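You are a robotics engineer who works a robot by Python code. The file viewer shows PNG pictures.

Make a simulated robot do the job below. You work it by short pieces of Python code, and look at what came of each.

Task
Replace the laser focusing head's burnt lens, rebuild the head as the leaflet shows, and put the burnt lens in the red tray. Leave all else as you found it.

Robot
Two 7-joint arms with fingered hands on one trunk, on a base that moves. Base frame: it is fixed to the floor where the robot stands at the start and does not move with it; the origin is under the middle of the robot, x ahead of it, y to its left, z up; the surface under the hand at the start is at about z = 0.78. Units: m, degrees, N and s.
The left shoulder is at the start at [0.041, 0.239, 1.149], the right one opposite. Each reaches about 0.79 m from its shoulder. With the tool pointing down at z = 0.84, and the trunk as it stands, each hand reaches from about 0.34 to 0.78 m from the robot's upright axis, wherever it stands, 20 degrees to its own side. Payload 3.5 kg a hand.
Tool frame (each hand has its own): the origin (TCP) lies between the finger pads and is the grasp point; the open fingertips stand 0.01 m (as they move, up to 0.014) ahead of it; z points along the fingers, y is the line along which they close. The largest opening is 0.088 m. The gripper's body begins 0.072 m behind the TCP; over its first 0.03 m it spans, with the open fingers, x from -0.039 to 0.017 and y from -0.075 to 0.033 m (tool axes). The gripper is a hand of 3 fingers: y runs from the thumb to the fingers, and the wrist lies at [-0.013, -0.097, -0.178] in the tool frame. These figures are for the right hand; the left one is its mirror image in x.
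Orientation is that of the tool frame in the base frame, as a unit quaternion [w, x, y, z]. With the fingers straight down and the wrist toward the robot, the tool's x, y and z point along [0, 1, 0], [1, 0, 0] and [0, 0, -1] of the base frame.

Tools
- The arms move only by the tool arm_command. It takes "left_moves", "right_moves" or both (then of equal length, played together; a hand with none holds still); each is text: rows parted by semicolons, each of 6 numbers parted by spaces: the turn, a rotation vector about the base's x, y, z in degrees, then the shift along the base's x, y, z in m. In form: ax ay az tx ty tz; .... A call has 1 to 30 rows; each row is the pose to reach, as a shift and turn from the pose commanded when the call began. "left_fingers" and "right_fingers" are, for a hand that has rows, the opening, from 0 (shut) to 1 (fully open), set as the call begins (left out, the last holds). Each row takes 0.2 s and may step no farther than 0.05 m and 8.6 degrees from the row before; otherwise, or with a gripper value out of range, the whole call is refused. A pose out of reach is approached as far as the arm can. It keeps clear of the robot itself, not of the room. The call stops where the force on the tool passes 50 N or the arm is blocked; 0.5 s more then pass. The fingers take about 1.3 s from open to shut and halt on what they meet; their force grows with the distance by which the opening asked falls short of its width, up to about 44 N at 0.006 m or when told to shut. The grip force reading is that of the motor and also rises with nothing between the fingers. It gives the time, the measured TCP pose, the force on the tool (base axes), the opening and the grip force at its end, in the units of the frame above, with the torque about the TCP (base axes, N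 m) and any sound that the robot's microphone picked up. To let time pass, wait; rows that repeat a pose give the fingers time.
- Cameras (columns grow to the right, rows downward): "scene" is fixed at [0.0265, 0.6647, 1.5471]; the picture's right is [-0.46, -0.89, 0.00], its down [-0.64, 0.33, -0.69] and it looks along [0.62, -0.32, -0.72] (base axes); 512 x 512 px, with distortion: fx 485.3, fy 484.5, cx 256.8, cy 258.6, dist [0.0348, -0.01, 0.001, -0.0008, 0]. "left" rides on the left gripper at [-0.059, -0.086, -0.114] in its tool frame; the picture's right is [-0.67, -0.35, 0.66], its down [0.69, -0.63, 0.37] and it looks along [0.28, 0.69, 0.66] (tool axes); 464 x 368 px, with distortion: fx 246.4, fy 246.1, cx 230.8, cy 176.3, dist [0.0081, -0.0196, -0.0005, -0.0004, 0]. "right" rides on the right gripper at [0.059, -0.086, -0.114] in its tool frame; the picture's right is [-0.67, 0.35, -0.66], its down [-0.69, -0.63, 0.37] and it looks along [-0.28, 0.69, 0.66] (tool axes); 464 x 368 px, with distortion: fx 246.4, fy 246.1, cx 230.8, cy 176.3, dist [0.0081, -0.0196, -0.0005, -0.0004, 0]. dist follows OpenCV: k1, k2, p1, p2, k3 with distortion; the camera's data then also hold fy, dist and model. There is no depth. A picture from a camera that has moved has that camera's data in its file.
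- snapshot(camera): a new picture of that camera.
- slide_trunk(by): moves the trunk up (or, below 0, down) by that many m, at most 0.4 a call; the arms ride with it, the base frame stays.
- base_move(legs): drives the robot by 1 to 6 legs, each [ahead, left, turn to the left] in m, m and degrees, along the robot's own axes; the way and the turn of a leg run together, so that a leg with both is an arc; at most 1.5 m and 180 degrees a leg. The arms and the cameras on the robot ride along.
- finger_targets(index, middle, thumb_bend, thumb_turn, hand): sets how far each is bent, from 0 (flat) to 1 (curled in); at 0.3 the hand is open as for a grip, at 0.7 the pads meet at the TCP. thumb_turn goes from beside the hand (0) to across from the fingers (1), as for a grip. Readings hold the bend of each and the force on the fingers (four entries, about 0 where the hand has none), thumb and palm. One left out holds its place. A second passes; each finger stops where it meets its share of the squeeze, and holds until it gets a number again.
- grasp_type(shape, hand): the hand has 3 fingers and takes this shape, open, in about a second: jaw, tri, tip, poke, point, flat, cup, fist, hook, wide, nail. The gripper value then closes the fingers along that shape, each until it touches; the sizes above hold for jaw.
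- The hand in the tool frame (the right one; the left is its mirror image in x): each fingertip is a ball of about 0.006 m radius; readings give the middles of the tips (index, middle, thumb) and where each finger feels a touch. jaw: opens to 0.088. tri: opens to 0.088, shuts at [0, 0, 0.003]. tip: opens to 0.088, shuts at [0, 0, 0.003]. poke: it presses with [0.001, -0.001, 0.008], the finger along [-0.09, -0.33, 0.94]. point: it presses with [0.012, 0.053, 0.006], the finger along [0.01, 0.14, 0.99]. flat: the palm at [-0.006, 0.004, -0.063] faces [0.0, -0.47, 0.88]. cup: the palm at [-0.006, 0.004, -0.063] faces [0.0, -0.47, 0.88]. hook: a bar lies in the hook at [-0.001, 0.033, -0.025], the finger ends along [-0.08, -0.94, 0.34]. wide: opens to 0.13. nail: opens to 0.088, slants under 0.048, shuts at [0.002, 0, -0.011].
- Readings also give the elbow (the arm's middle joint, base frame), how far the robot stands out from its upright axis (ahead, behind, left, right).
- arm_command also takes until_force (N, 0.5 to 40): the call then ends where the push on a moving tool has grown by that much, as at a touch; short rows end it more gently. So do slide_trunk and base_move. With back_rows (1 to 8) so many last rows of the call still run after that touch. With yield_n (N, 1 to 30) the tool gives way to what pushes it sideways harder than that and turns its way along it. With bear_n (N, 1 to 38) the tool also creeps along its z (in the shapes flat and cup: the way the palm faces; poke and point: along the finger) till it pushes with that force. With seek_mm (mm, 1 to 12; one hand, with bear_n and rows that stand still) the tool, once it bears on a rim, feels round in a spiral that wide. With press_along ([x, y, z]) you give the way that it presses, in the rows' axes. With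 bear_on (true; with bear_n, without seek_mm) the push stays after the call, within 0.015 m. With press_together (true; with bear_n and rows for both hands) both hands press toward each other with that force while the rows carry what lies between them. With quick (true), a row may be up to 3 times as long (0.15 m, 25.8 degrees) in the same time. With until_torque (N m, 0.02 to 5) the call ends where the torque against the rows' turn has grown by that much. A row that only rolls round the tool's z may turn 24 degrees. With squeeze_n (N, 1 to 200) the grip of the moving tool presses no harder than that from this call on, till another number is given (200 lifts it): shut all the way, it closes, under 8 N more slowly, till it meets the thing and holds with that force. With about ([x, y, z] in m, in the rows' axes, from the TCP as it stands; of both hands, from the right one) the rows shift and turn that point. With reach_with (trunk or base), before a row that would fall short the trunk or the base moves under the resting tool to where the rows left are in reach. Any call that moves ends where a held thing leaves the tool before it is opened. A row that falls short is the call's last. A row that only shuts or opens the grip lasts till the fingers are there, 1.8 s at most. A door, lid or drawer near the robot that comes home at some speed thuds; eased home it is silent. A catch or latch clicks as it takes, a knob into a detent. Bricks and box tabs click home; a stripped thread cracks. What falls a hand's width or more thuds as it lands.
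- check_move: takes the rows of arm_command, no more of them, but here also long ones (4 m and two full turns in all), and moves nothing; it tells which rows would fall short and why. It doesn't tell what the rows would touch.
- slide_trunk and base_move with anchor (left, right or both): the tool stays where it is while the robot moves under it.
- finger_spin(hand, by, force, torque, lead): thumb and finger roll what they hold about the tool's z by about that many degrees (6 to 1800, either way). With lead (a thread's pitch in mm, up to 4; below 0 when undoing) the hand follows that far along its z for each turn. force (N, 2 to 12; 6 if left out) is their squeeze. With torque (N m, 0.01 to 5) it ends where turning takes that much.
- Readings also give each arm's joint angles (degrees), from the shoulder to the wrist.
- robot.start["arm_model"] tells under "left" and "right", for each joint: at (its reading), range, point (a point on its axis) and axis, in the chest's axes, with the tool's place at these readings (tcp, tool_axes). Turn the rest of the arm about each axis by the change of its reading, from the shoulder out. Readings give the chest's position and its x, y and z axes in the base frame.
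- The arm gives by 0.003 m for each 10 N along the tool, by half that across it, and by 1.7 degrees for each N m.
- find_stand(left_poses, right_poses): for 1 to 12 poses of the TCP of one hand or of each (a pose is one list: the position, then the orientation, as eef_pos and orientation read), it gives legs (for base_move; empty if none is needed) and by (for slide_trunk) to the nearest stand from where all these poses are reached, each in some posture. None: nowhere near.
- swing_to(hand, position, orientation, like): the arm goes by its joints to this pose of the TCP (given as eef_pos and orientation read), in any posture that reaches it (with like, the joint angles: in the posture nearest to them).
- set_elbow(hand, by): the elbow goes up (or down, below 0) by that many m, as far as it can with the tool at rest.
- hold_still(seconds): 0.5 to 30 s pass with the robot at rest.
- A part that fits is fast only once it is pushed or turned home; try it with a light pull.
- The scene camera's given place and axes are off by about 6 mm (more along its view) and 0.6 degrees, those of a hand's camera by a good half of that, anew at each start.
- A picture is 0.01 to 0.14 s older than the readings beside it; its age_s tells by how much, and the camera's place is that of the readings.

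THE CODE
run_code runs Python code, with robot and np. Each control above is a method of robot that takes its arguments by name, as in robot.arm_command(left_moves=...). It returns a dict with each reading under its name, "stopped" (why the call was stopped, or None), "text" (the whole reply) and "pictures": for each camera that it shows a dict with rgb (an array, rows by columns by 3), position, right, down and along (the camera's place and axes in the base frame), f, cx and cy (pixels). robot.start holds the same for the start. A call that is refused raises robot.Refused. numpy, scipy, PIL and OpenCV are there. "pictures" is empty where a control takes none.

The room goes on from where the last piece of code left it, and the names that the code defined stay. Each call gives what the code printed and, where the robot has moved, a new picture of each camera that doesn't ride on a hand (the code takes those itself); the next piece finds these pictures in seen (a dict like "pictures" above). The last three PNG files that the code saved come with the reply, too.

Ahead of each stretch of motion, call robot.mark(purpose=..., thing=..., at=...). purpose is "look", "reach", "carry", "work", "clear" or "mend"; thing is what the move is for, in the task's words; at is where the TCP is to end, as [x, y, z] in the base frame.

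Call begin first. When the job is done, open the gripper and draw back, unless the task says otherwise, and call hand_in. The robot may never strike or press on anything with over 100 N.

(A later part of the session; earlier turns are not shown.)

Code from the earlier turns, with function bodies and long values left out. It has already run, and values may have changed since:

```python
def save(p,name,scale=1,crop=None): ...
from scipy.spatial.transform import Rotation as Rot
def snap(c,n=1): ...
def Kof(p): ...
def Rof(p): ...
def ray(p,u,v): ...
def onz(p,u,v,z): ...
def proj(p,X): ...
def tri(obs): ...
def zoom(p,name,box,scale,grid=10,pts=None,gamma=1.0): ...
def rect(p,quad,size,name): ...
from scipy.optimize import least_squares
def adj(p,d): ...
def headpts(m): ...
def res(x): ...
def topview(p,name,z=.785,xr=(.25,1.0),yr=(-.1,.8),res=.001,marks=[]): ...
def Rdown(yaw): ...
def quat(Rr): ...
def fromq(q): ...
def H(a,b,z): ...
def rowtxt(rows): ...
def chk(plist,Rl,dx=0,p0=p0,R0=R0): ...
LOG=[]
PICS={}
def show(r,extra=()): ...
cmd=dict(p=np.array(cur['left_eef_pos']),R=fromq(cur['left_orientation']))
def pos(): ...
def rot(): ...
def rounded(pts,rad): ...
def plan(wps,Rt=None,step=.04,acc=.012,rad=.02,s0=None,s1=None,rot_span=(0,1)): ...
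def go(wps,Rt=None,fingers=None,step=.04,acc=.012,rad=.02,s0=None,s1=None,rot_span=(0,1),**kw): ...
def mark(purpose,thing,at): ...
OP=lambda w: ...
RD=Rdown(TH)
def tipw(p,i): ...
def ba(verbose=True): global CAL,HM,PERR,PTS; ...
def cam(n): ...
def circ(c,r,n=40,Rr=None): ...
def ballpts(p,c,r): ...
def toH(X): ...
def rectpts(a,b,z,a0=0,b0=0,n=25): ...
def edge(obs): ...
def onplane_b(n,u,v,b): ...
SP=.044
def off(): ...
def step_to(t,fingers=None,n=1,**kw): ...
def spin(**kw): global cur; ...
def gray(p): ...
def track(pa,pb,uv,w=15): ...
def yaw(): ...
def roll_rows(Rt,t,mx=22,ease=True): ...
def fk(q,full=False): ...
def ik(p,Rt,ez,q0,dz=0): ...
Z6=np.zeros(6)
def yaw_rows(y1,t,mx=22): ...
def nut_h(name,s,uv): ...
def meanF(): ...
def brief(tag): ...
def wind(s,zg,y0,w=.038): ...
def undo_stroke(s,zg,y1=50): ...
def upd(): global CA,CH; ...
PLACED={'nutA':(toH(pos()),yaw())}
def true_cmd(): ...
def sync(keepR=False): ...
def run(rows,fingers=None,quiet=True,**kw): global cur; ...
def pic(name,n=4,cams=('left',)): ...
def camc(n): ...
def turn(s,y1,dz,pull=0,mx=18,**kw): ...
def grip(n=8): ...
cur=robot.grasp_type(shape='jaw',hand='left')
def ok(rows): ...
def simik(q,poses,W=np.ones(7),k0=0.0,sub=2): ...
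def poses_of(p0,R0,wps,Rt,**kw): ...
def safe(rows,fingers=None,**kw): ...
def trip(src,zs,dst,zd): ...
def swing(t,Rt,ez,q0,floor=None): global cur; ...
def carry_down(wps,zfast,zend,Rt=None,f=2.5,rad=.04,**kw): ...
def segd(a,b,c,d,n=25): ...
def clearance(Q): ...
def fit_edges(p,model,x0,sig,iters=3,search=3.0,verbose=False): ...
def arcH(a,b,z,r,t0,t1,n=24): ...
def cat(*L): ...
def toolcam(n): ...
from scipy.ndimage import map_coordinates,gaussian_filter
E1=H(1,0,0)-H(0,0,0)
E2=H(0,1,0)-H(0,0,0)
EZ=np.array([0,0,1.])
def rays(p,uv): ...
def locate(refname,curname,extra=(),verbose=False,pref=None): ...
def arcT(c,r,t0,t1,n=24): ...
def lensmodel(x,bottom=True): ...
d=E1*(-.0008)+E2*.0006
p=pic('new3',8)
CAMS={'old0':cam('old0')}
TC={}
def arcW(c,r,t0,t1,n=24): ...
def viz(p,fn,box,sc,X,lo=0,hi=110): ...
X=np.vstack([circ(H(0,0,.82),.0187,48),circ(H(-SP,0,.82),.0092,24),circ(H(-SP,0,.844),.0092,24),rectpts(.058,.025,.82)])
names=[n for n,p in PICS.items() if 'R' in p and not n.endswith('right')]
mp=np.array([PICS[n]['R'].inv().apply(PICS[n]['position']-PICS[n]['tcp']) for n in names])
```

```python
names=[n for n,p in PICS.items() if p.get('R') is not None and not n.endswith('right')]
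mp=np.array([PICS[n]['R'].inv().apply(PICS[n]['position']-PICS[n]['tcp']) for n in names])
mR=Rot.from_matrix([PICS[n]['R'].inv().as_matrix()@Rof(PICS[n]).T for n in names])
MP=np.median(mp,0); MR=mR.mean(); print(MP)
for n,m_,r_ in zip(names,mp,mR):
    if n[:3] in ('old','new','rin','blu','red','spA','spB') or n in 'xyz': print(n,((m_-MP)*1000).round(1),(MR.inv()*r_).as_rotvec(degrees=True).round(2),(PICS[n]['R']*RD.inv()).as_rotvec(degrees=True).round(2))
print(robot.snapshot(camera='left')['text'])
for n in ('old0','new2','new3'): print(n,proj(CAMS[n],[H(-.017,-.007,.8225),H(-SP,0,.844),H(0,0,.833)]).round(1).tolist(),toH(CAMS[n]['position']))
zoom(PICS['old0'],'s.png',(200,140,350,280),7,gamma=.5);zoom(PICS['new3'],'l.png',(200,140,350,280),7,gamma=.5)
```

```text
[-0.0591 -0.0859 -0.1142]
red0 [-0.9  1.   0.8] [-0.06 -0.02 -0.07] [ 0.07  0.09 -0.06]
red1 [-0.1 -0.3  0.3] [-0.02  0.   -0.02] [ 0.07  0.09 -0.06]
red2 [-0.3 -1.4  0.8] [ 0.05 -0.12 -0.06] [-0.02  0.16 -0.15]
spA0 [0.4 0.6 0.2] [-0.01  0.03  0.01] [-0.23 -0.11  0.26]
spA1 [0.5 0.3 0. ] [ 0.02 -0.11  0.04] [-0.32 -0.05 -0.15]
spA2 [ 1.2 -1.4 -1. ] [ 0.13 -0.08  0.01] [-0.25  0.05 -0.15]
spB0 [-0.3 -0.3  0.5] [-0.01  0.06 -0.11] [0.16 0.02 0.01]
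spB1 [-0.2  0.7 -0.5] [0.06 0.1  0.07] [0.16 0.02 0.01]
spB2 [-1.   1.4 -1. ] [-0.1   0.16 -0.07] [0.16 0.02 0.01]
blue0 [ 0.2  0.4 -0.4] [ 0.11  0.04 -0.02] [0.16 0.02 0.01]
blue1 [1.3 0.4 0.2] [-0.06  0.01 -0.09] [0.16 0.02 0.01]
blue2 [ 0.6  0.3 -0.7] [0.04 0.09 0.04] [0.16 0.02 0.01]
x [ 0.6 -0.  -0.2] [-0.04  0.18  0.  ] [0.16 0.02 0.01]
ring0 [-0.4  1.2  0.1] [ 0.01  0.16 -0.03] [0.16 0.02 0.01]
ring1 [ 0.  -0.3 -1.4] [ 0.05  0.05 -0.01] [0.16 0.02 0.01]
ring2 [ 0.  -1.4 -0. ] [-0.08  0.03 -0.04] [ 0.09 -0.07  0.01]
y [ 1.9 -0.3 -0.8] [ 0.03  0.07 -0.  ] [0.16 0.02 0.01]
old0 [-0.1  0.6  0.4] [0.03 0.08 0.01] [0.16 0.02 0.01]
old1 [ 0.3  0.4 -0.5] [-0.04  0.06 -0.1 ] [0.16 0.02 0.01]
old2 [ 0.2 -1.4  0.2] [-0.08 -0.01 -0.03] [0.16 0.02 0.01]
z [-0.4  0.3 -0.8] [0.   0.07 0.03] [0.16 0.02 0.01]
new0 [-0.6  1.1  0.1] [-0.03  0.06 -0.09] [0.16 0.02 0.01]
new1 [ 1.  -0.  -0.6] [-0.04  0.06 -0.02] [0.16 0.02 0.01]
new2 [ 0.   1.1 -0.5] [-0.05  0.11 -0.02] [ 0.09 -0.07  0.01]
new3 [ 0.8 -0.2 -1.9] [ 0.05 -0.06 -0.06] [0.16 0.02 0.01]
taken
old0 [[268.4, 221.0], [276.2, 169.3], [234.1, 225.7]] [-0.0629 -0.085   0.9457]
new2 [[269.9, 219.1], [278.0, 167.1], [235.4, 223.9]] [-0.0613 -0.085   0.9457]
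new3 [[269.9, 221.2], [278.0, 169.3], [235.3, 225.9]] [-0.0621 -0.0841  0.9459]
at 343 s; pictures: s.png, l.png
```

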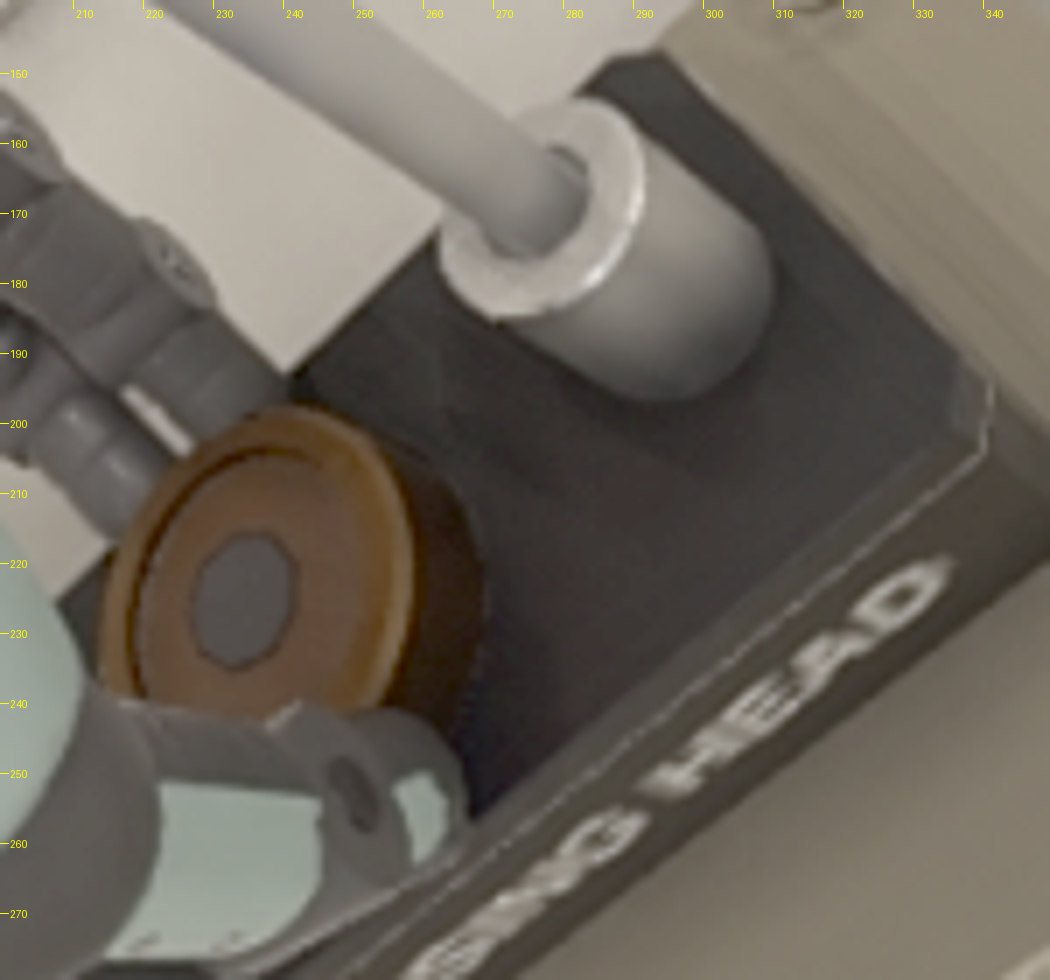

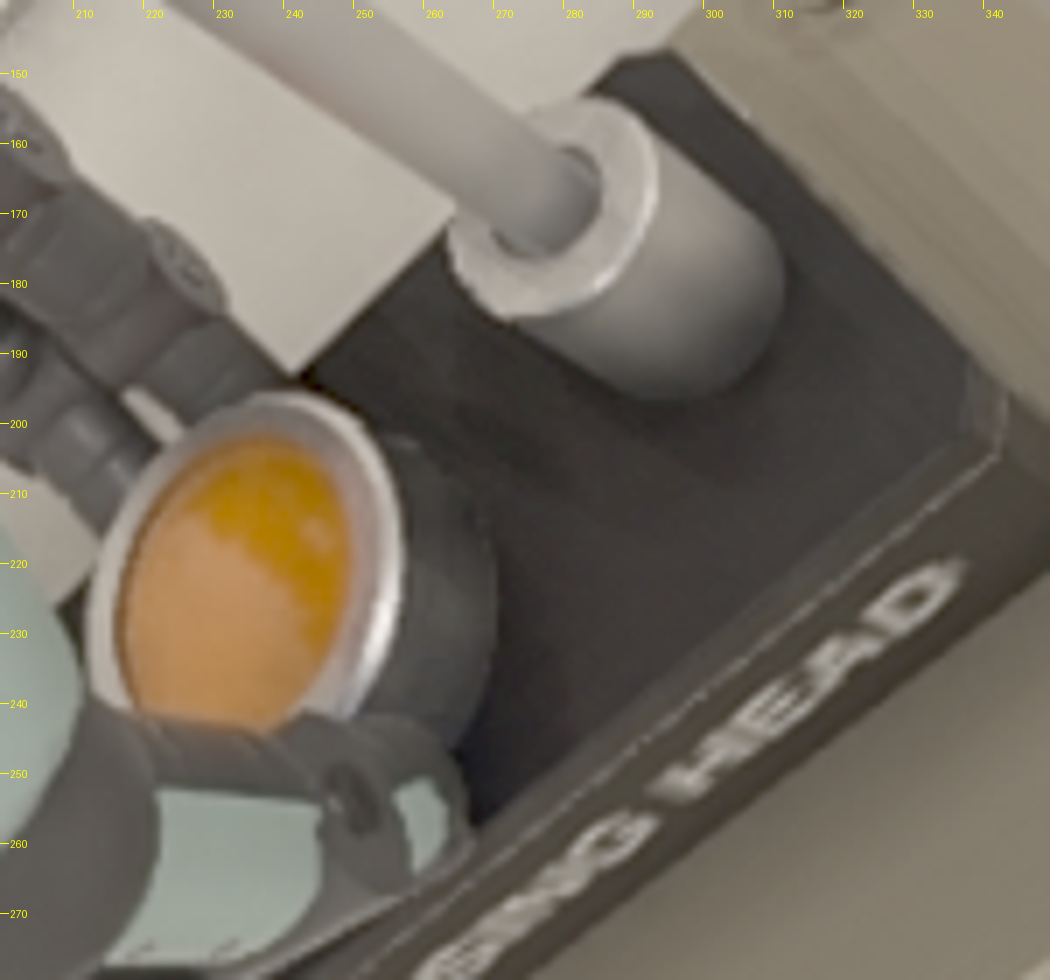

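```python
def tool_of(p):
    # tool pose from a (calibrated) camera
    Rc=Rot.from_matrix(Rof(p).T); Rt=Rc*Rot.from_matrix(Rof(TCAM).T).inv(); return p['position']-Rt.apply(TCAM['position']),Rt
_q=dict(PICS['new1']); _q['position']=MP; _q['right'],_q['down'],_q['along']=MR.as_matrix().T; TCAM=adj(_q,CAL['L'])
for n in ('old0','old1','new1','new2','new3','y','x'): print(n,toH(tool_of(CAMS[n])[0]),'cmd',toH(PICS[n]['cmdp']),((toH(tool_of(CAMS[n])[0])-toH(PICS[n]['cmdp']))*1e3).round(1))
run([Z6],fingers=OP(.048)); brief('open'); print(LOG[-1].split('chest axes')[1])
p=pic('new4',8); TC['new4'],CAMS['new4']=locate('old0','new4')
oldc=onz(CAMS['old0'],*proj(TCAM,[.0014,-.0005,-.0005])[0],.8322)
X=np.vstack([circ(oldc,.0176,48),circ(oldc,.0146,48)])
zoom(CAMS['old0'],'s.png',(200,185,285,270),12,gamma=.5,pts=proj(CAMS['old0'],X)); zoom(p,'l.png',(200,185,285,270),12,gamma=.5,pts=proj(CAMS['new4'],X))
```

```text
old0 [-0.0018  0.0011  0.8321] cmd [-0.0015 -0.      0.8312] [-0.3  1.1  0.9]
old1 [-0.0014 -0.0007  0.8565] cmd [-0.0015 -0.      0.856 ] [ 0.1 -0.7  0.5]
new1 [-0.0015  0.0006  0.8434] cmd [-0.0012 -0.      0.843 ] [-0.3  0.6  0.4]
new2 [-0.0002  0.001   0.8319] cmd [-0.0002  0.0002  0.8319] [-0.1  0.8  0. ]
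new3 [-0.0011  0.0018  0.8321] cmd [-0.0012  0.001   0.8309] [0.1 0.9 1.3]
y [-0.0019  0.0004  0.851 ] cmd [-0.0015 -0.      0.85  ] [-0.4  0.4  1. ]
x [-0.0015  0.0016  0.858 ] cmd [-0.0015 -0.      0.856 ] [-0.   1.6  2. ]
open t=343.9 None H [-0.0005  0.0007  0.8327] yaw 16.0 F [0.07 0.03 1.02] M [-0.01, -0.02, 0.03] open 0.0485 elbow z 0.9879 q [ 21  60 -24 124  56 -96  93] []
: [[0.989, -0.0001, -0.1481], [-0.0001, 1.0, -0.0014], [0.1481, 0.0014, 0.989]]
locate new4 vs old0 n 12 tcp [-0.0004  0.0005  0.8329] read [-0.0005  0.0007  0.8327] rot [ 0.01  0.32 -0.05] sd mm [0.1  0.1  0.12]
at 344 s; pictures: scene, s.png, l.png
```

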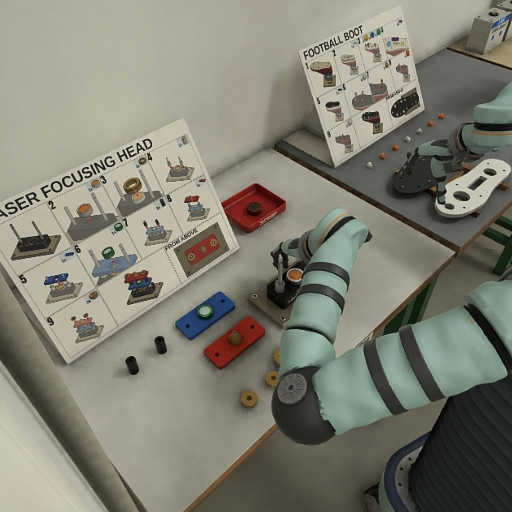

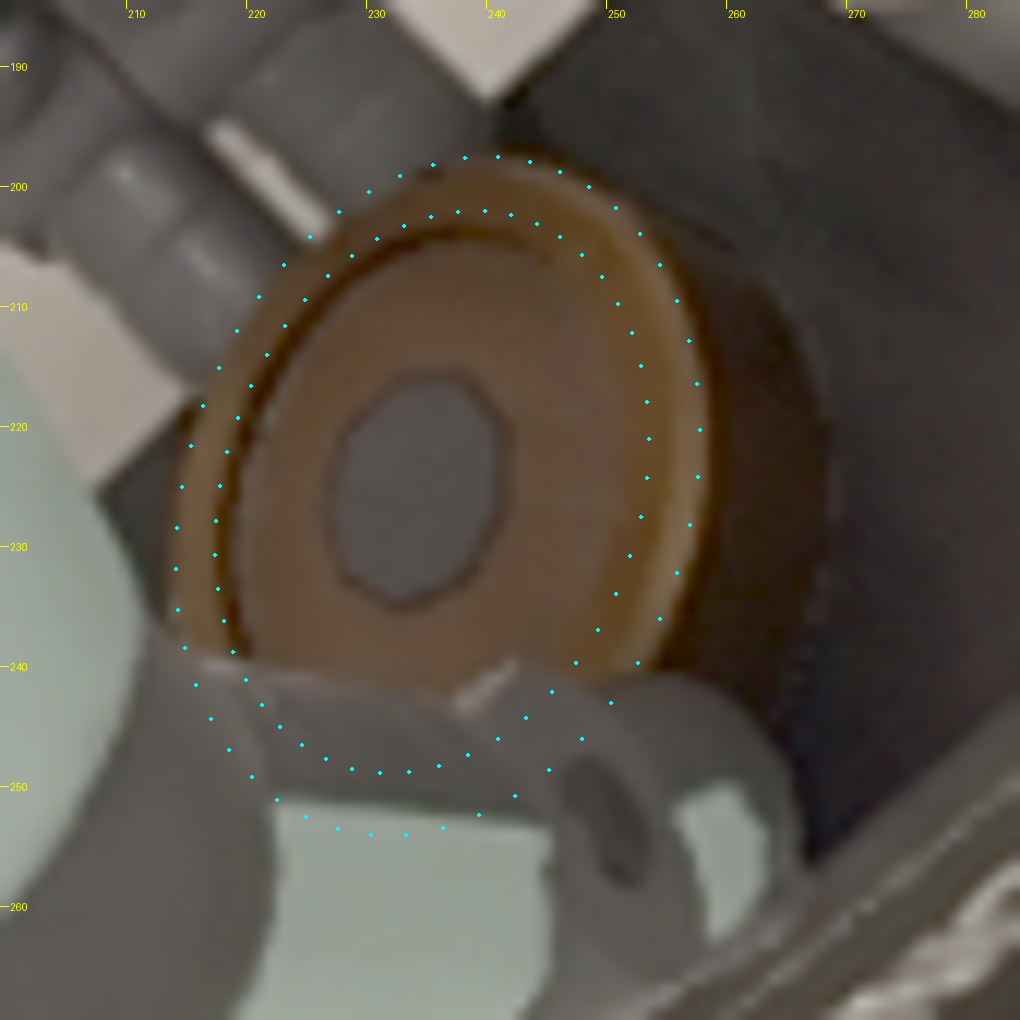

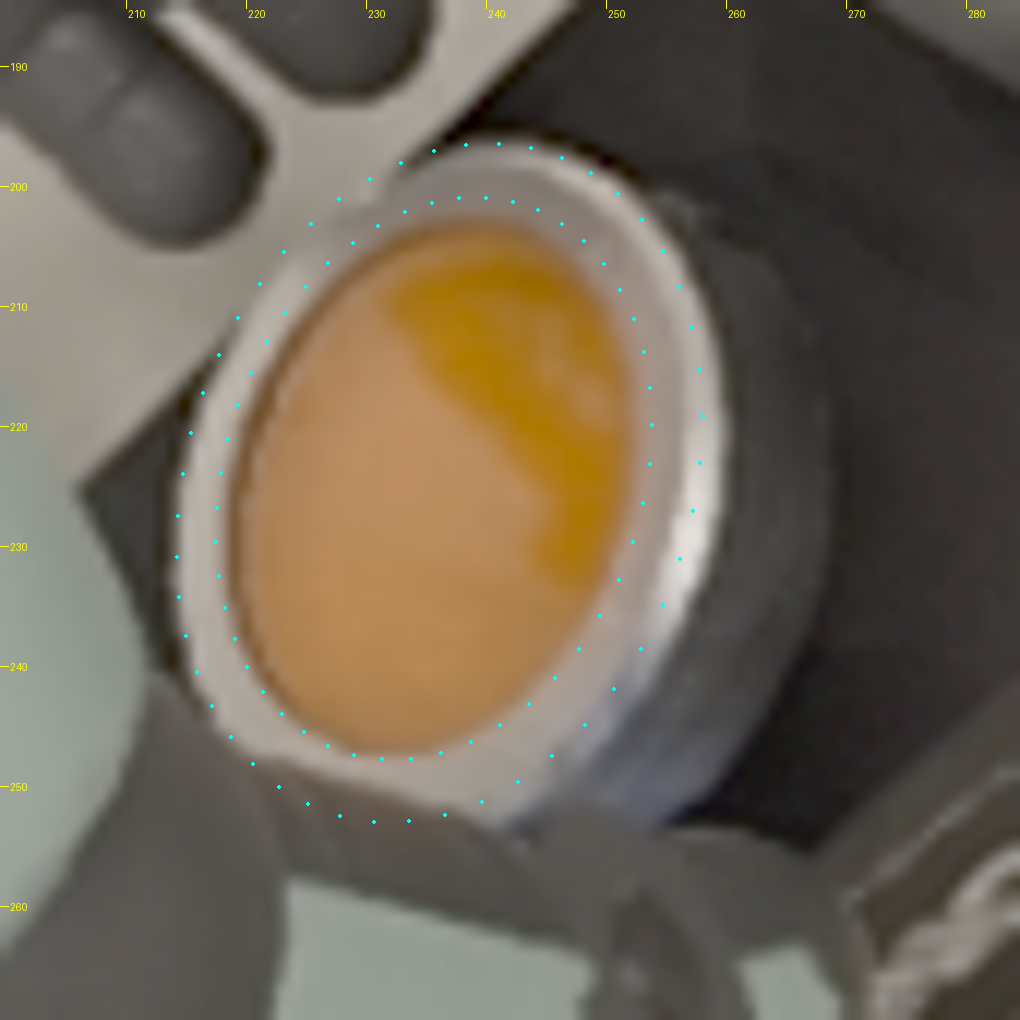

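```python
mark('clear','new lens',H(0,0,.945))
a,b,zz=PLACED['ring'][0]; h=toH(cmd['p'])
mark('reach','brass ring',H(a,b,.7912))
safe(plan([H(h[0],h[1],.95),H(.085,-.03,.94),H(a,b,.85),H(a,b,.7912)],RD,rad=[.03,.04,.03],s0=.006,s1=.003,acc=.01),fingers=OP(.060)); brief('at ring')
p=pic('ring3',6,('left','scene')); zoom(p,'s.png',(180,140,350,310),6,gamma=.7); zoom(PICS['ring3_scene'],'l.png',(240,215,350,335),9,gamma=.6)
```

```text
at ring t=347.2 None H [ 0.1253 -0.0985  0.7913] yaw 16.0 F [0.2 0.3 0.4] M [0.05, -0.02, 0.0] open 0.0599 elbow z 0.986 q [-22  54   6 132  46 -74  66] []
at 347 s; pictures: scene, s.png, l.png
```

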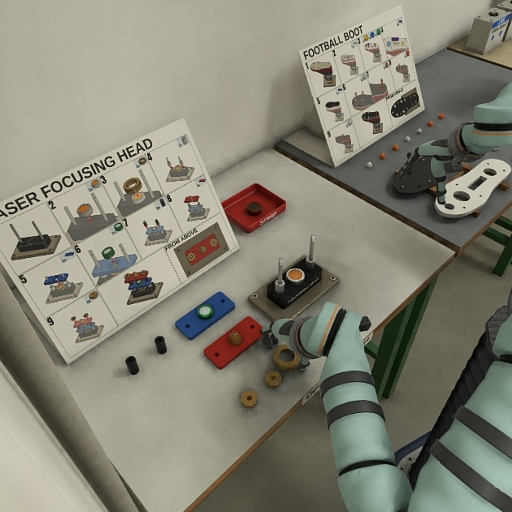

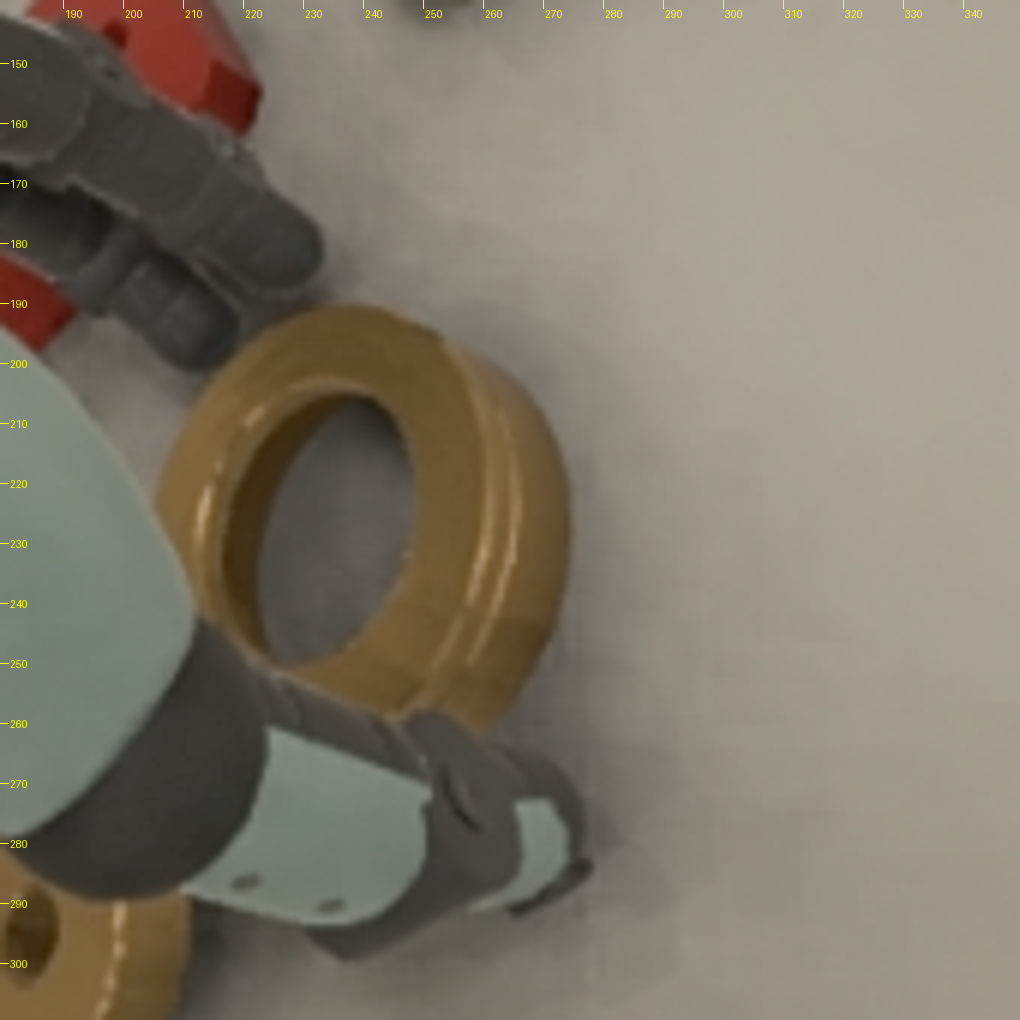

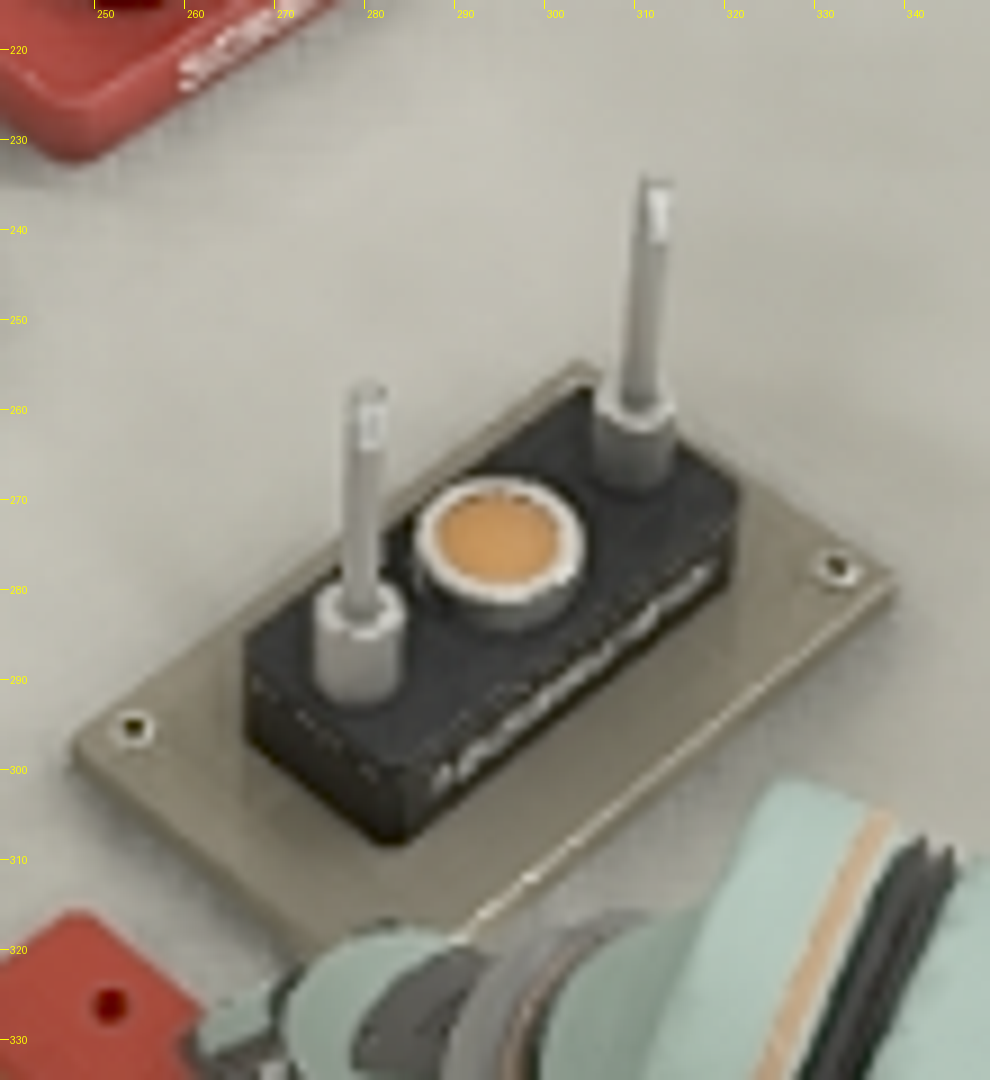

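```python
def shift2d(pa,pb,uv,w,rng=7):
    ga=gaussian_filter(gray(pa)**.6,.5); gb=gaussian_filter(gray(pb)**.6,.5)
    g=np.mgrid[-w:w+1,-w:w+1].reshape(2,-1).T+np.array(uv,float)
    T=map_coordinates(ga,[g[:,1],g[:,0]],order=1); T=(T-T.mean())/T.std()
    def ncc(s):
        V=map_coordinates(gb,[g[:,1]+s[1],g[:,0]+s[0]],order=1); return (T*(V-V.mean())).mean()/V.std()
    best=max(((ncc((a,b)),a,b) for a in range(-rng,rng+1) for b in range(-rng,rng+1)))
    for stp in (.4,.12,.04): best=max(((ncc((best[1]+a*stp,best[2]+b*stp)),best[1]+a*stp,best[2]+b*stp) for a in range(-2,3) for b in range(-2,3)))
    return np.array(best[1:]).round(2),round(best[0],2)
grip(10); brief('grip')
p=pic('ring4',6)
mark('carry','brass ring',H(-.0015,0,.833))
h=toH(cmd['p'])
safe(plan([H(h[0],h[1],.85),H(.085,-.03,.945),H(-.0015,0,.95),H(-.0015,0,.85)],RD,rad=[.03,.04,.03],s0=.008,s1=.003,acc=.01)); brief('hover')
p=pic('ring5',8)
for n in ('ring0','ring1','ring5'):
    _,CAMS[n]=locate('old0',n); print('  ',n,toH(tool_of(CAMS[n])[0]),toH(PICS[n]['cmdp']))
def ringmodel(x): return cat(arcT(x[:3],.0146,20,250,40),arcT(x[:3],.0232,40,135,16),arcT(x[:3]+[0,0,x[3]],.0235,165,225,16))
for n,fn,x0 in (('ring1','s.png',[.0015,-.0005,-.0045,.014]),('ring5','l.png',[.0015,-.0005,-.003,.014])):
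    x,t,e=fit_edges(dict(TCAM,rgb=PICS[n]['rgb']),ringmodel,x0,np.array([.003,.003,.003,.003]),search=2); print(n,x,e)
    zoom(PICS[n],fn,(195,175,295,275),10,gamma=.6,pts=proj(TCAM,ringmodel(x)[0]))
for nm,uv,w in (('thumb',(255,260),8),('index',(222,175),8),('ring top',(238,196),8),('ring left',(215,215),7),('ring right',(260,228),8)): print(nm,shift2d(PICS['ring1'],PICS['ring5'],uv,w))
```

```text
grip t=348.5 None H [ 0.1252 -0.0986  0.7915] yaw 16.0 F [0.05 0.11 0.1 ] M [0.02, 0.02, 0.0] open 0.04 elbow z 0.986 q [-22  54   6 132  46 -74  66] []
hover t=351.4 None H [-0.0018 -0.0002  0.8496] yaw 16.0 F [ 0.1  0.3 -1.5] M [-0.03, 0.01, -0.03] open 0.0374 elbow z 1.0033 q [ 22  63 -24 125  60 -98  95] []
locate ring0 vs old0 n 14 tcp [-0.002  -0.0005  0.8329] read [-0.0018 -0.0014  0.8323] rot [-0.19  0.02 -0.07] sd mm [0.08 0.11 0.13]
   ring0 [-0.0027  0.0006  0.8326] [-0.0015 -0.      0.8315]
locate ring1 vs old0 n 11 tcp [-0.0024  0.0009  0.8573] read [-0.0028  0.      0.8585] rot [0.05 0.05 0.  ] sd mm [0.1  0.14 0.19]
   ring1 [-0.0026  0.0006  0.8587] [-0.0015 -0.      0.858 ]
locate ring5 vs old0 n 11 tcp [-0.0019  0.0002  0.8491] read [-0.0018 -0.0002  0.8496] rot [ 0.05  0.13 -0.  ] sd mm [0.09 0.12 0.17]
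   ring5 [-0.0015  0.0008  0.8498] [-0.0015 -0.      0.85  ]
ring1 [ 0.0032  0.0002 -0.0044  0.02  ] 0.44887327795672977
ring5 [ 0.0016 -0.0041 -0.0062  0.0131] 0.4290722647580054
thumb (array([1.24, 0.44]), np.float32(0.99))
index (array([1.04, 1.4 ]), np.float32(1.0))
ring top (array([1.12, 2.64]), np.float32(0.95))
ring left (array([1.48, 2.44]), np.float32(0.99))
ring right (array([0.72, 4.48]), np.float32(0.87))
at 351 s; pictures: scene, s.png, l.png
```

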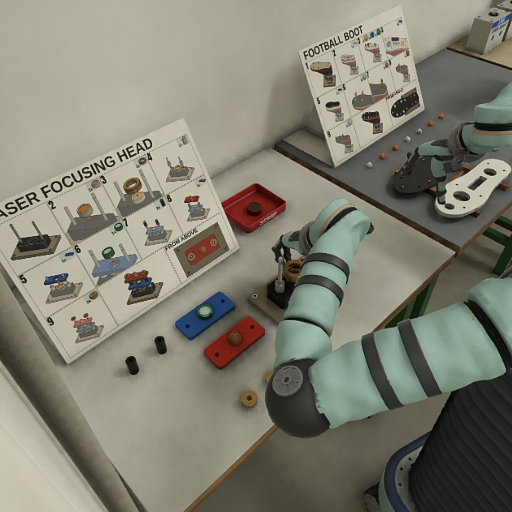

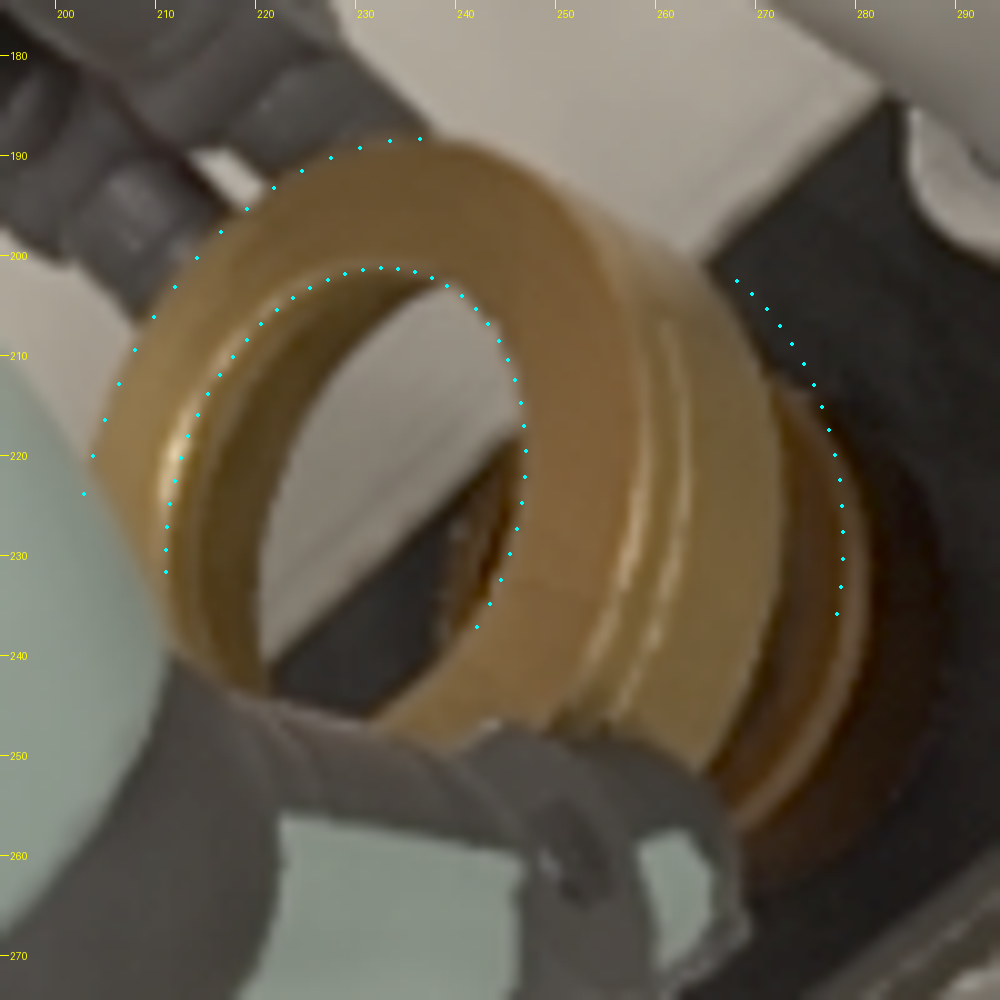

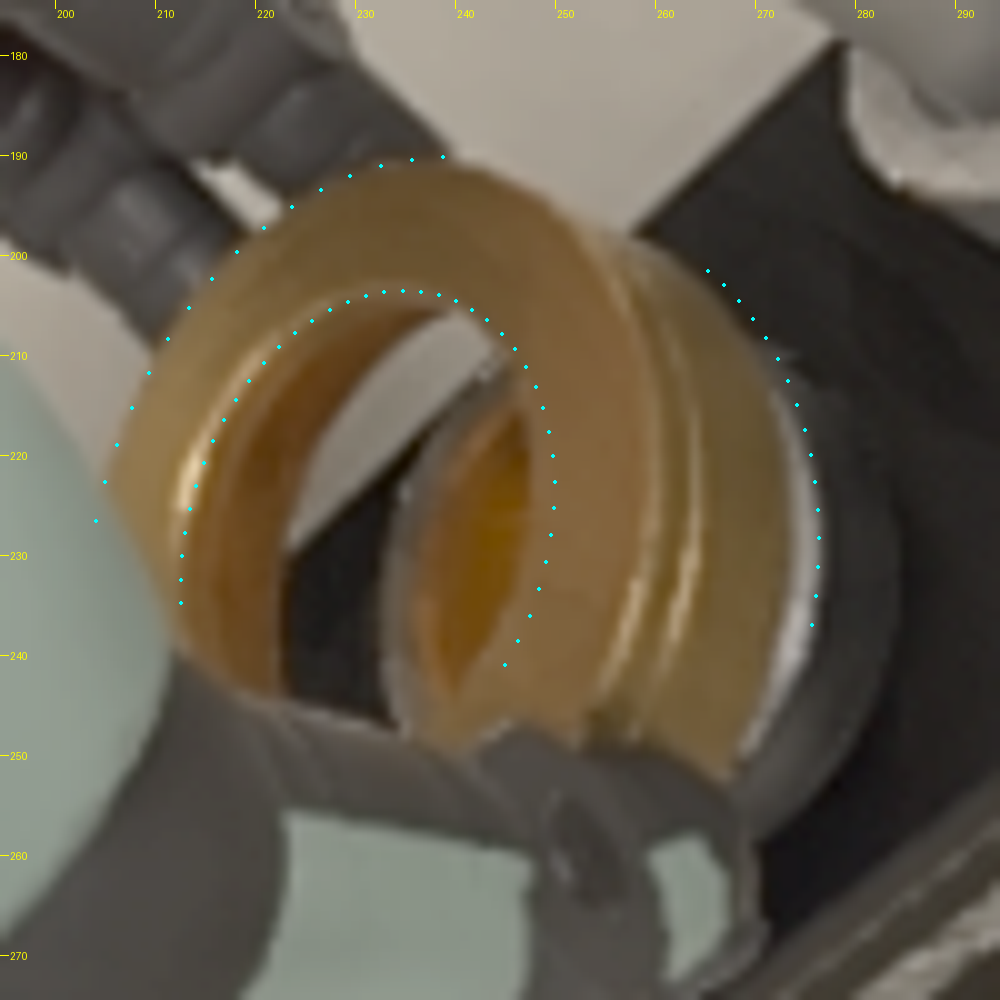

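```python
def circ_res(p,c,r,uv):
    X=np.array(c)+np.c_[r*np.cos(np.linspace(0,2*np.pi,720)),r*np.sin(np.linspace(0,2*np.pi,720)),np.zeros(720)]
    q=proj(p,X); cc=proj(p,c)[0]; out=[]
    for w in uv:
        dd=np.linalg.norm(q-w,axis=1); i=dd.argmin(); t=q[(i+1)%719]-q[i-1]; n=np.array([t[1],-t[0]])/np.linalg.norm(t); out.append((w-q[i])@n)
    return np.array(out)
def px(box,sc,L_): return np.array([[box[0]+x/sc-.5,box[1]+y/sc-.5] for x,y in L_])
bx=(195,175)
pts={'ring1':dict(inner=px(bx,10,[(380,268),(470,300),(520,400),(526,470),(505,570),(440,668),(385,712)]),outer=px(bx,10,[(100,445),(150,320),(275,180),(400,137),(480,147)]),bottom=px(bx,10,[(720,290),(765,380),(782,500),(770,620),(710,760)])),
     'ring5':dict(inner=px(bx,10,[(400,292),(480,322),(526,420),(532,490),(510,590),(455,688)]),outer=px(bx,10,[(112,465),(165,340),(285,207),(410,160),(490,170)]),bottom=px(bx,10,[(715,295),(768,400),(790,520),(780,640),(730,770)]))}
def r(x):
    out=[]
    for k,n in enumerate(('ring1','ring5')):
        c=x[3*k:3*k+3]
        out+=list(circ_res(TCAM,c,x[6],pts[n]['inner']))+list(circ_res(TCAM,c,x[7]-.0004,pts[n]['outer']))+list(circ_res(TCAM,c+[0,0,x[8]],x[7],pts[n]['bottom']))
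    return np.r_[np.array(out)/.3,(x[1]+.0005)/.0005,(x[4]-x[1]+.0009)/.0004]
f=least_squares(r,[.003,0,-.0044,.0037,-.001,-.003,.0145,.0235,.014],x_scale=.001,diff_step=1e-3); print(f.x,f.cost)
tp,tR=tool_of(CAMS['ring5']); rc=tp+tR.apply(f.x[3:6]); print('ring top centre now',toH(rc))
tp0,tR0=tool_of(CAMS['ring0']); print('ring at ring0',toH(tp0+tR0.apply(f.x[:3])),shift2d(PICS['ring0'],PICS['ring1'],(215,212),7),shift2d(PICS['ring0'],PICS['ring1'],(238,194),6))
print('old lens centre',toH(oldc))
X=np.vstack([circ(H(-.0007,.0004,.8322),.018,48)])
zoom(PICS['ring5'],'l.png',(195,175,295,275),10,gamma=.6,pts=np.vstack([proj(CAMS['ring5'],X),proj(TCAM,np.vstack([circ(f.x[3:6],f.x[6]),circ(f.x[3:6]+[0,0,f.x[8]],f.x[7])]))]))
```

```text
[ 0.0023 -0.0005 -0.0054  0.0032 -0.0013 -0.0041  0.0142  0.0232  0.0131] 8.920437917968227
ring top centre now [ 0.0017 -0.0005  0.8539]
ring at ring0 [-0.0004  0.0001  0.838 ] (array([0.32, 1.4 ]), np.float32(0.96)) (array([0.68, 0.76]), np.float32(0.96))
old lens centre [-0.0001  0.0009  0.8322]
at 351 s; pictures: l.png
```

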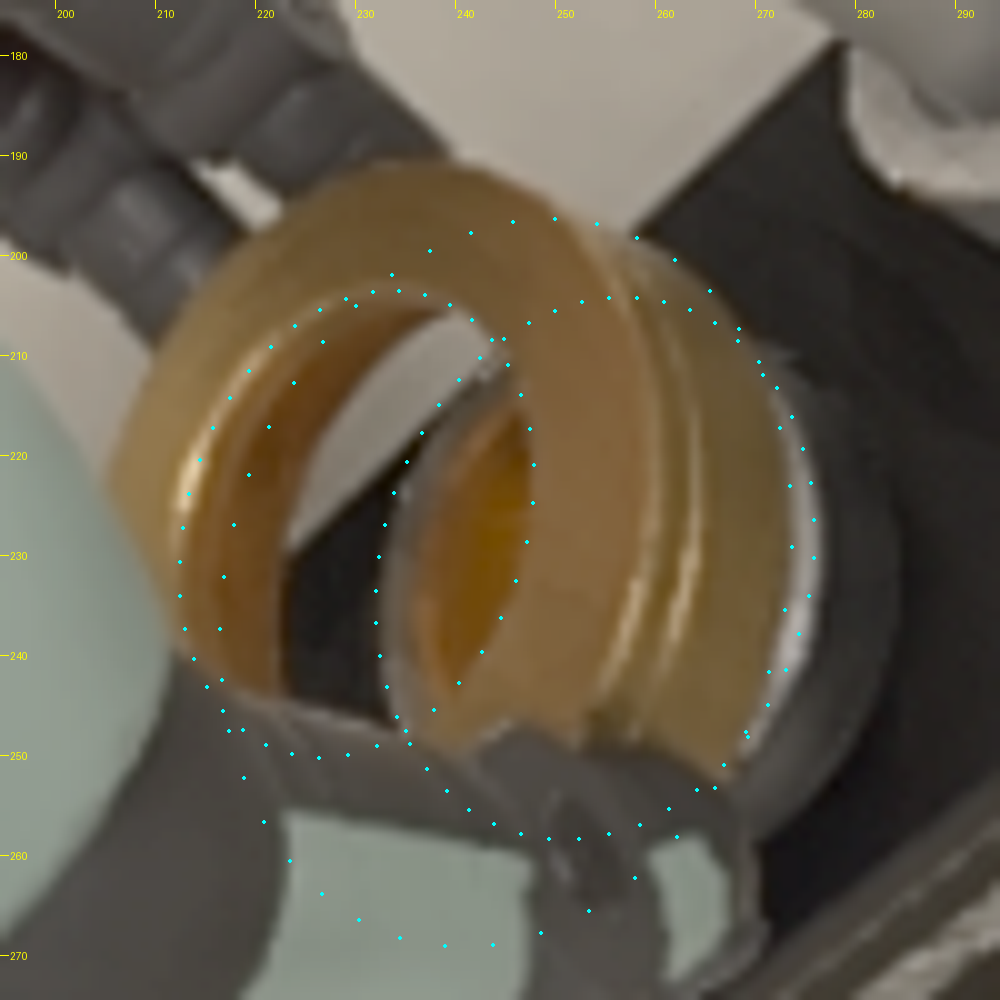

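```python
t=H(-.0039,.0009,0)
safe(plan([np.r_[t[:2],.846],np.r_[t[:2],.829]],step=.003,acc=.003,s1=.003,rad=.002),until_force=5); brief('down'); print(toH(cmd['p']),cur['left_finger forces'],LOG[-1].split('chest axes')[1])
p=pic('ring6',8); _,CAMS['ring6']=locate('old0','ring6'); print(toH(tool_of(CAMS['ring6'])[0]))
Xr=np.vstack([circ(H(-.0006,.0004,.8382),.0142),circ(H(-.0006,.0004,.825),.0232)])
zoom(PICS['ring0'],'s.png',(195,175,295,275),10,gamma=.6,pts=proj(CAMS['ring0'],Xr)); zoom(p,'l.png',(195,175,295,275),10,gamma=.6,pts=proj(CAMS['ring6'],Xr))
```

```text
down t=353.7 stopped in row 8 (left hand): the force on the tool changed by as much as was asked; the commanded pose now lies on the row's line, as far along as the tool got H [-0.0033  0.0021  0.8334] yaw 16.0 F [0.3 0.8 0.5] M [0.02, 0.01, -0.01] open 0.0371 elbow z 0.9932 q [ 22  61 -25 124  57 -96  94] []
[-0.0037  0.0007  0.8319] [5.6, 4.1, 0.0, 0.1, 8.8, 0.0] : [[0.9891, -0.0001, -0.1474], [-0.0001, 1.0, -0.0015], [0.1474, 0.0015, 0.9891]]
stopped in row 8 (left hand): the force on the tool changed by as much as was asked; the commanded pose now lies on the row's line, as far along as the tool got
locate ring6 vs old0 n 14 tcp [-0.004   0.0023  0.8337] read [-0.0033  0.0021  0.8334] rot [ 0.11  0.01 -0.06] sd mm [0.09 0.07 0.11]
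[-0.0048  0.0015  0.8334]
at 354 s; pictures: scene, s.png, l.png
```

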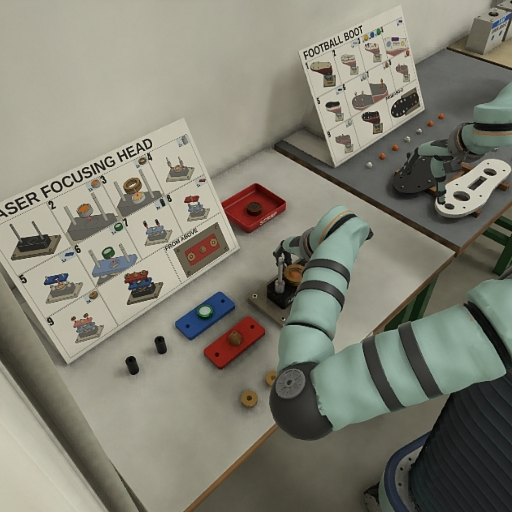

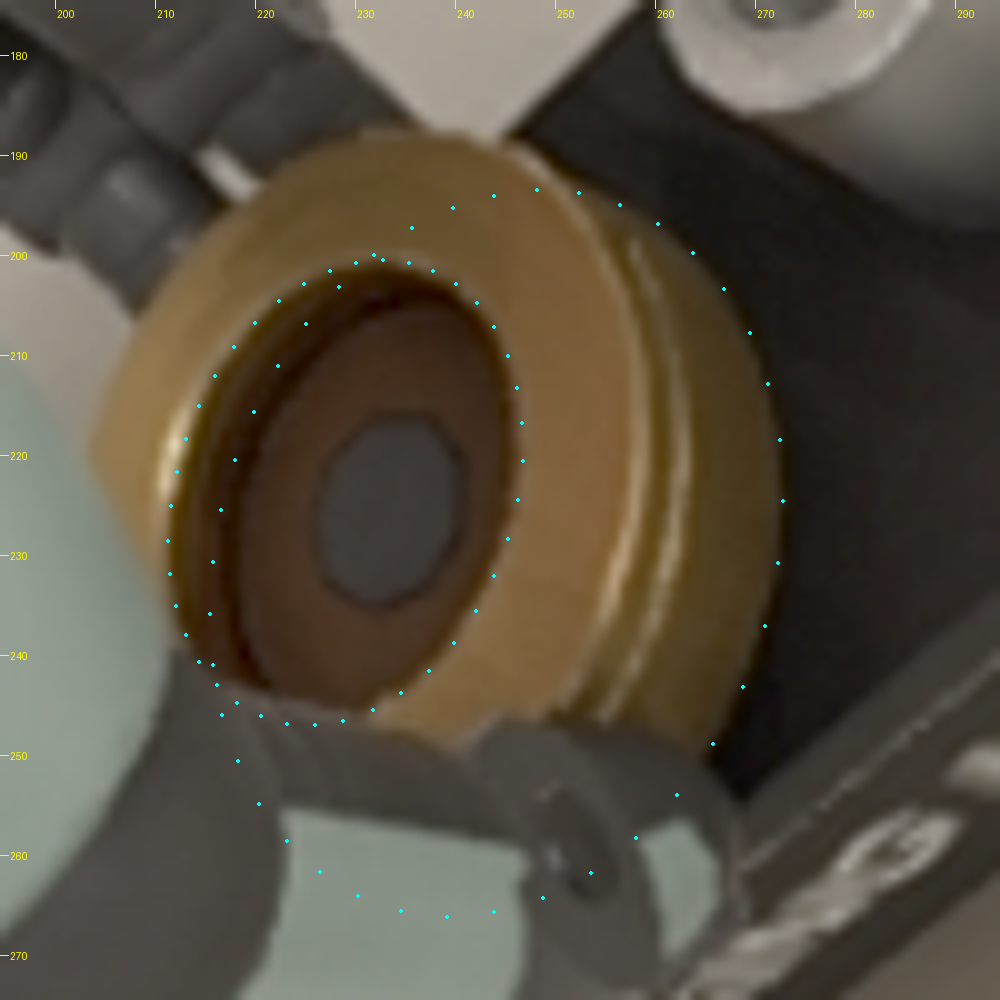

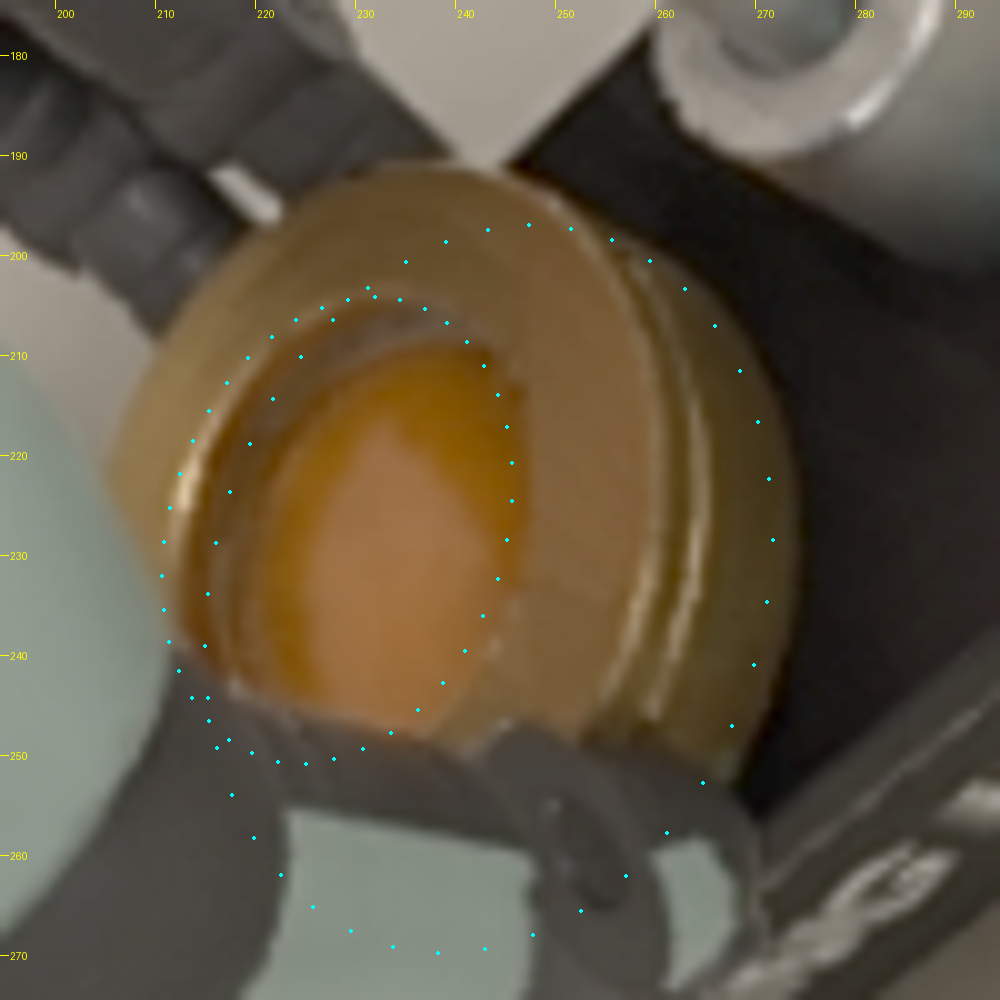

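```python
mark('work','brass ring',H(-.0027,.0008,.832))
d=E1*.0012
run([np.r_[0,0,0,d],np.r_[0,0,0,d-EZ*.0015],np.r_[0,0,0,d-EZ*.003],np.r_[0,0,0,d-EZ*.0045]],until_force=8); brief('press'); print(toH(cmd['p']),LOG[-1].split('chest axes')[1])
mark('clear','brass ring',H(-.002,0,.945))
run([Z6],fingers=OP(.064))
p=pic('ring7',8); _,CAMS['ring7']=locate('old0','ring7'); print(toH(tool_of(CAMS['ring7'])[0]))
zoom(p,'l.png',(195,175,295,275),10,gamma=.6,pts=proj(CAMS['ring7'],Xr))
```

```text
press t=355.3 stopped in row 4 (left hand): the force on the tool changed by as much as was asked; the commanded pose now lies on the row's line, as far along as the tool got H [-0.0025 -0.0008  0.8319] yaw 16.0 F [ 1.1 -0.8  1.5] M [0.02, -0.03, 0.01] open 0.0376 elbow z 0.9917 q [ 22  61 -25 124  56 -96  94] []
[-0.0026  0.0008  0.8311] : [[0.9891, 0.0, -0.1473], [-0.0002, 1.0, -0.0013], [0.1473, 0.0013, 0.9891]]
stopped in row 4 (left hand): the force on the tool changed by as much as was asked; the commanded pose now lies on the row's line, as far along as the tool got
locate ring7 vs old0 n 12 tcp [-0.0038 -0.0006  0.8315] read [-0.0026 -0.0008  0.8314] rot [ 0.1  -0.05  0.01] sd mm [0.09 0.07 0.13]
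[-0.0035  0.0009  0.8321]
at 357 s; pictures: scene, l.png
```

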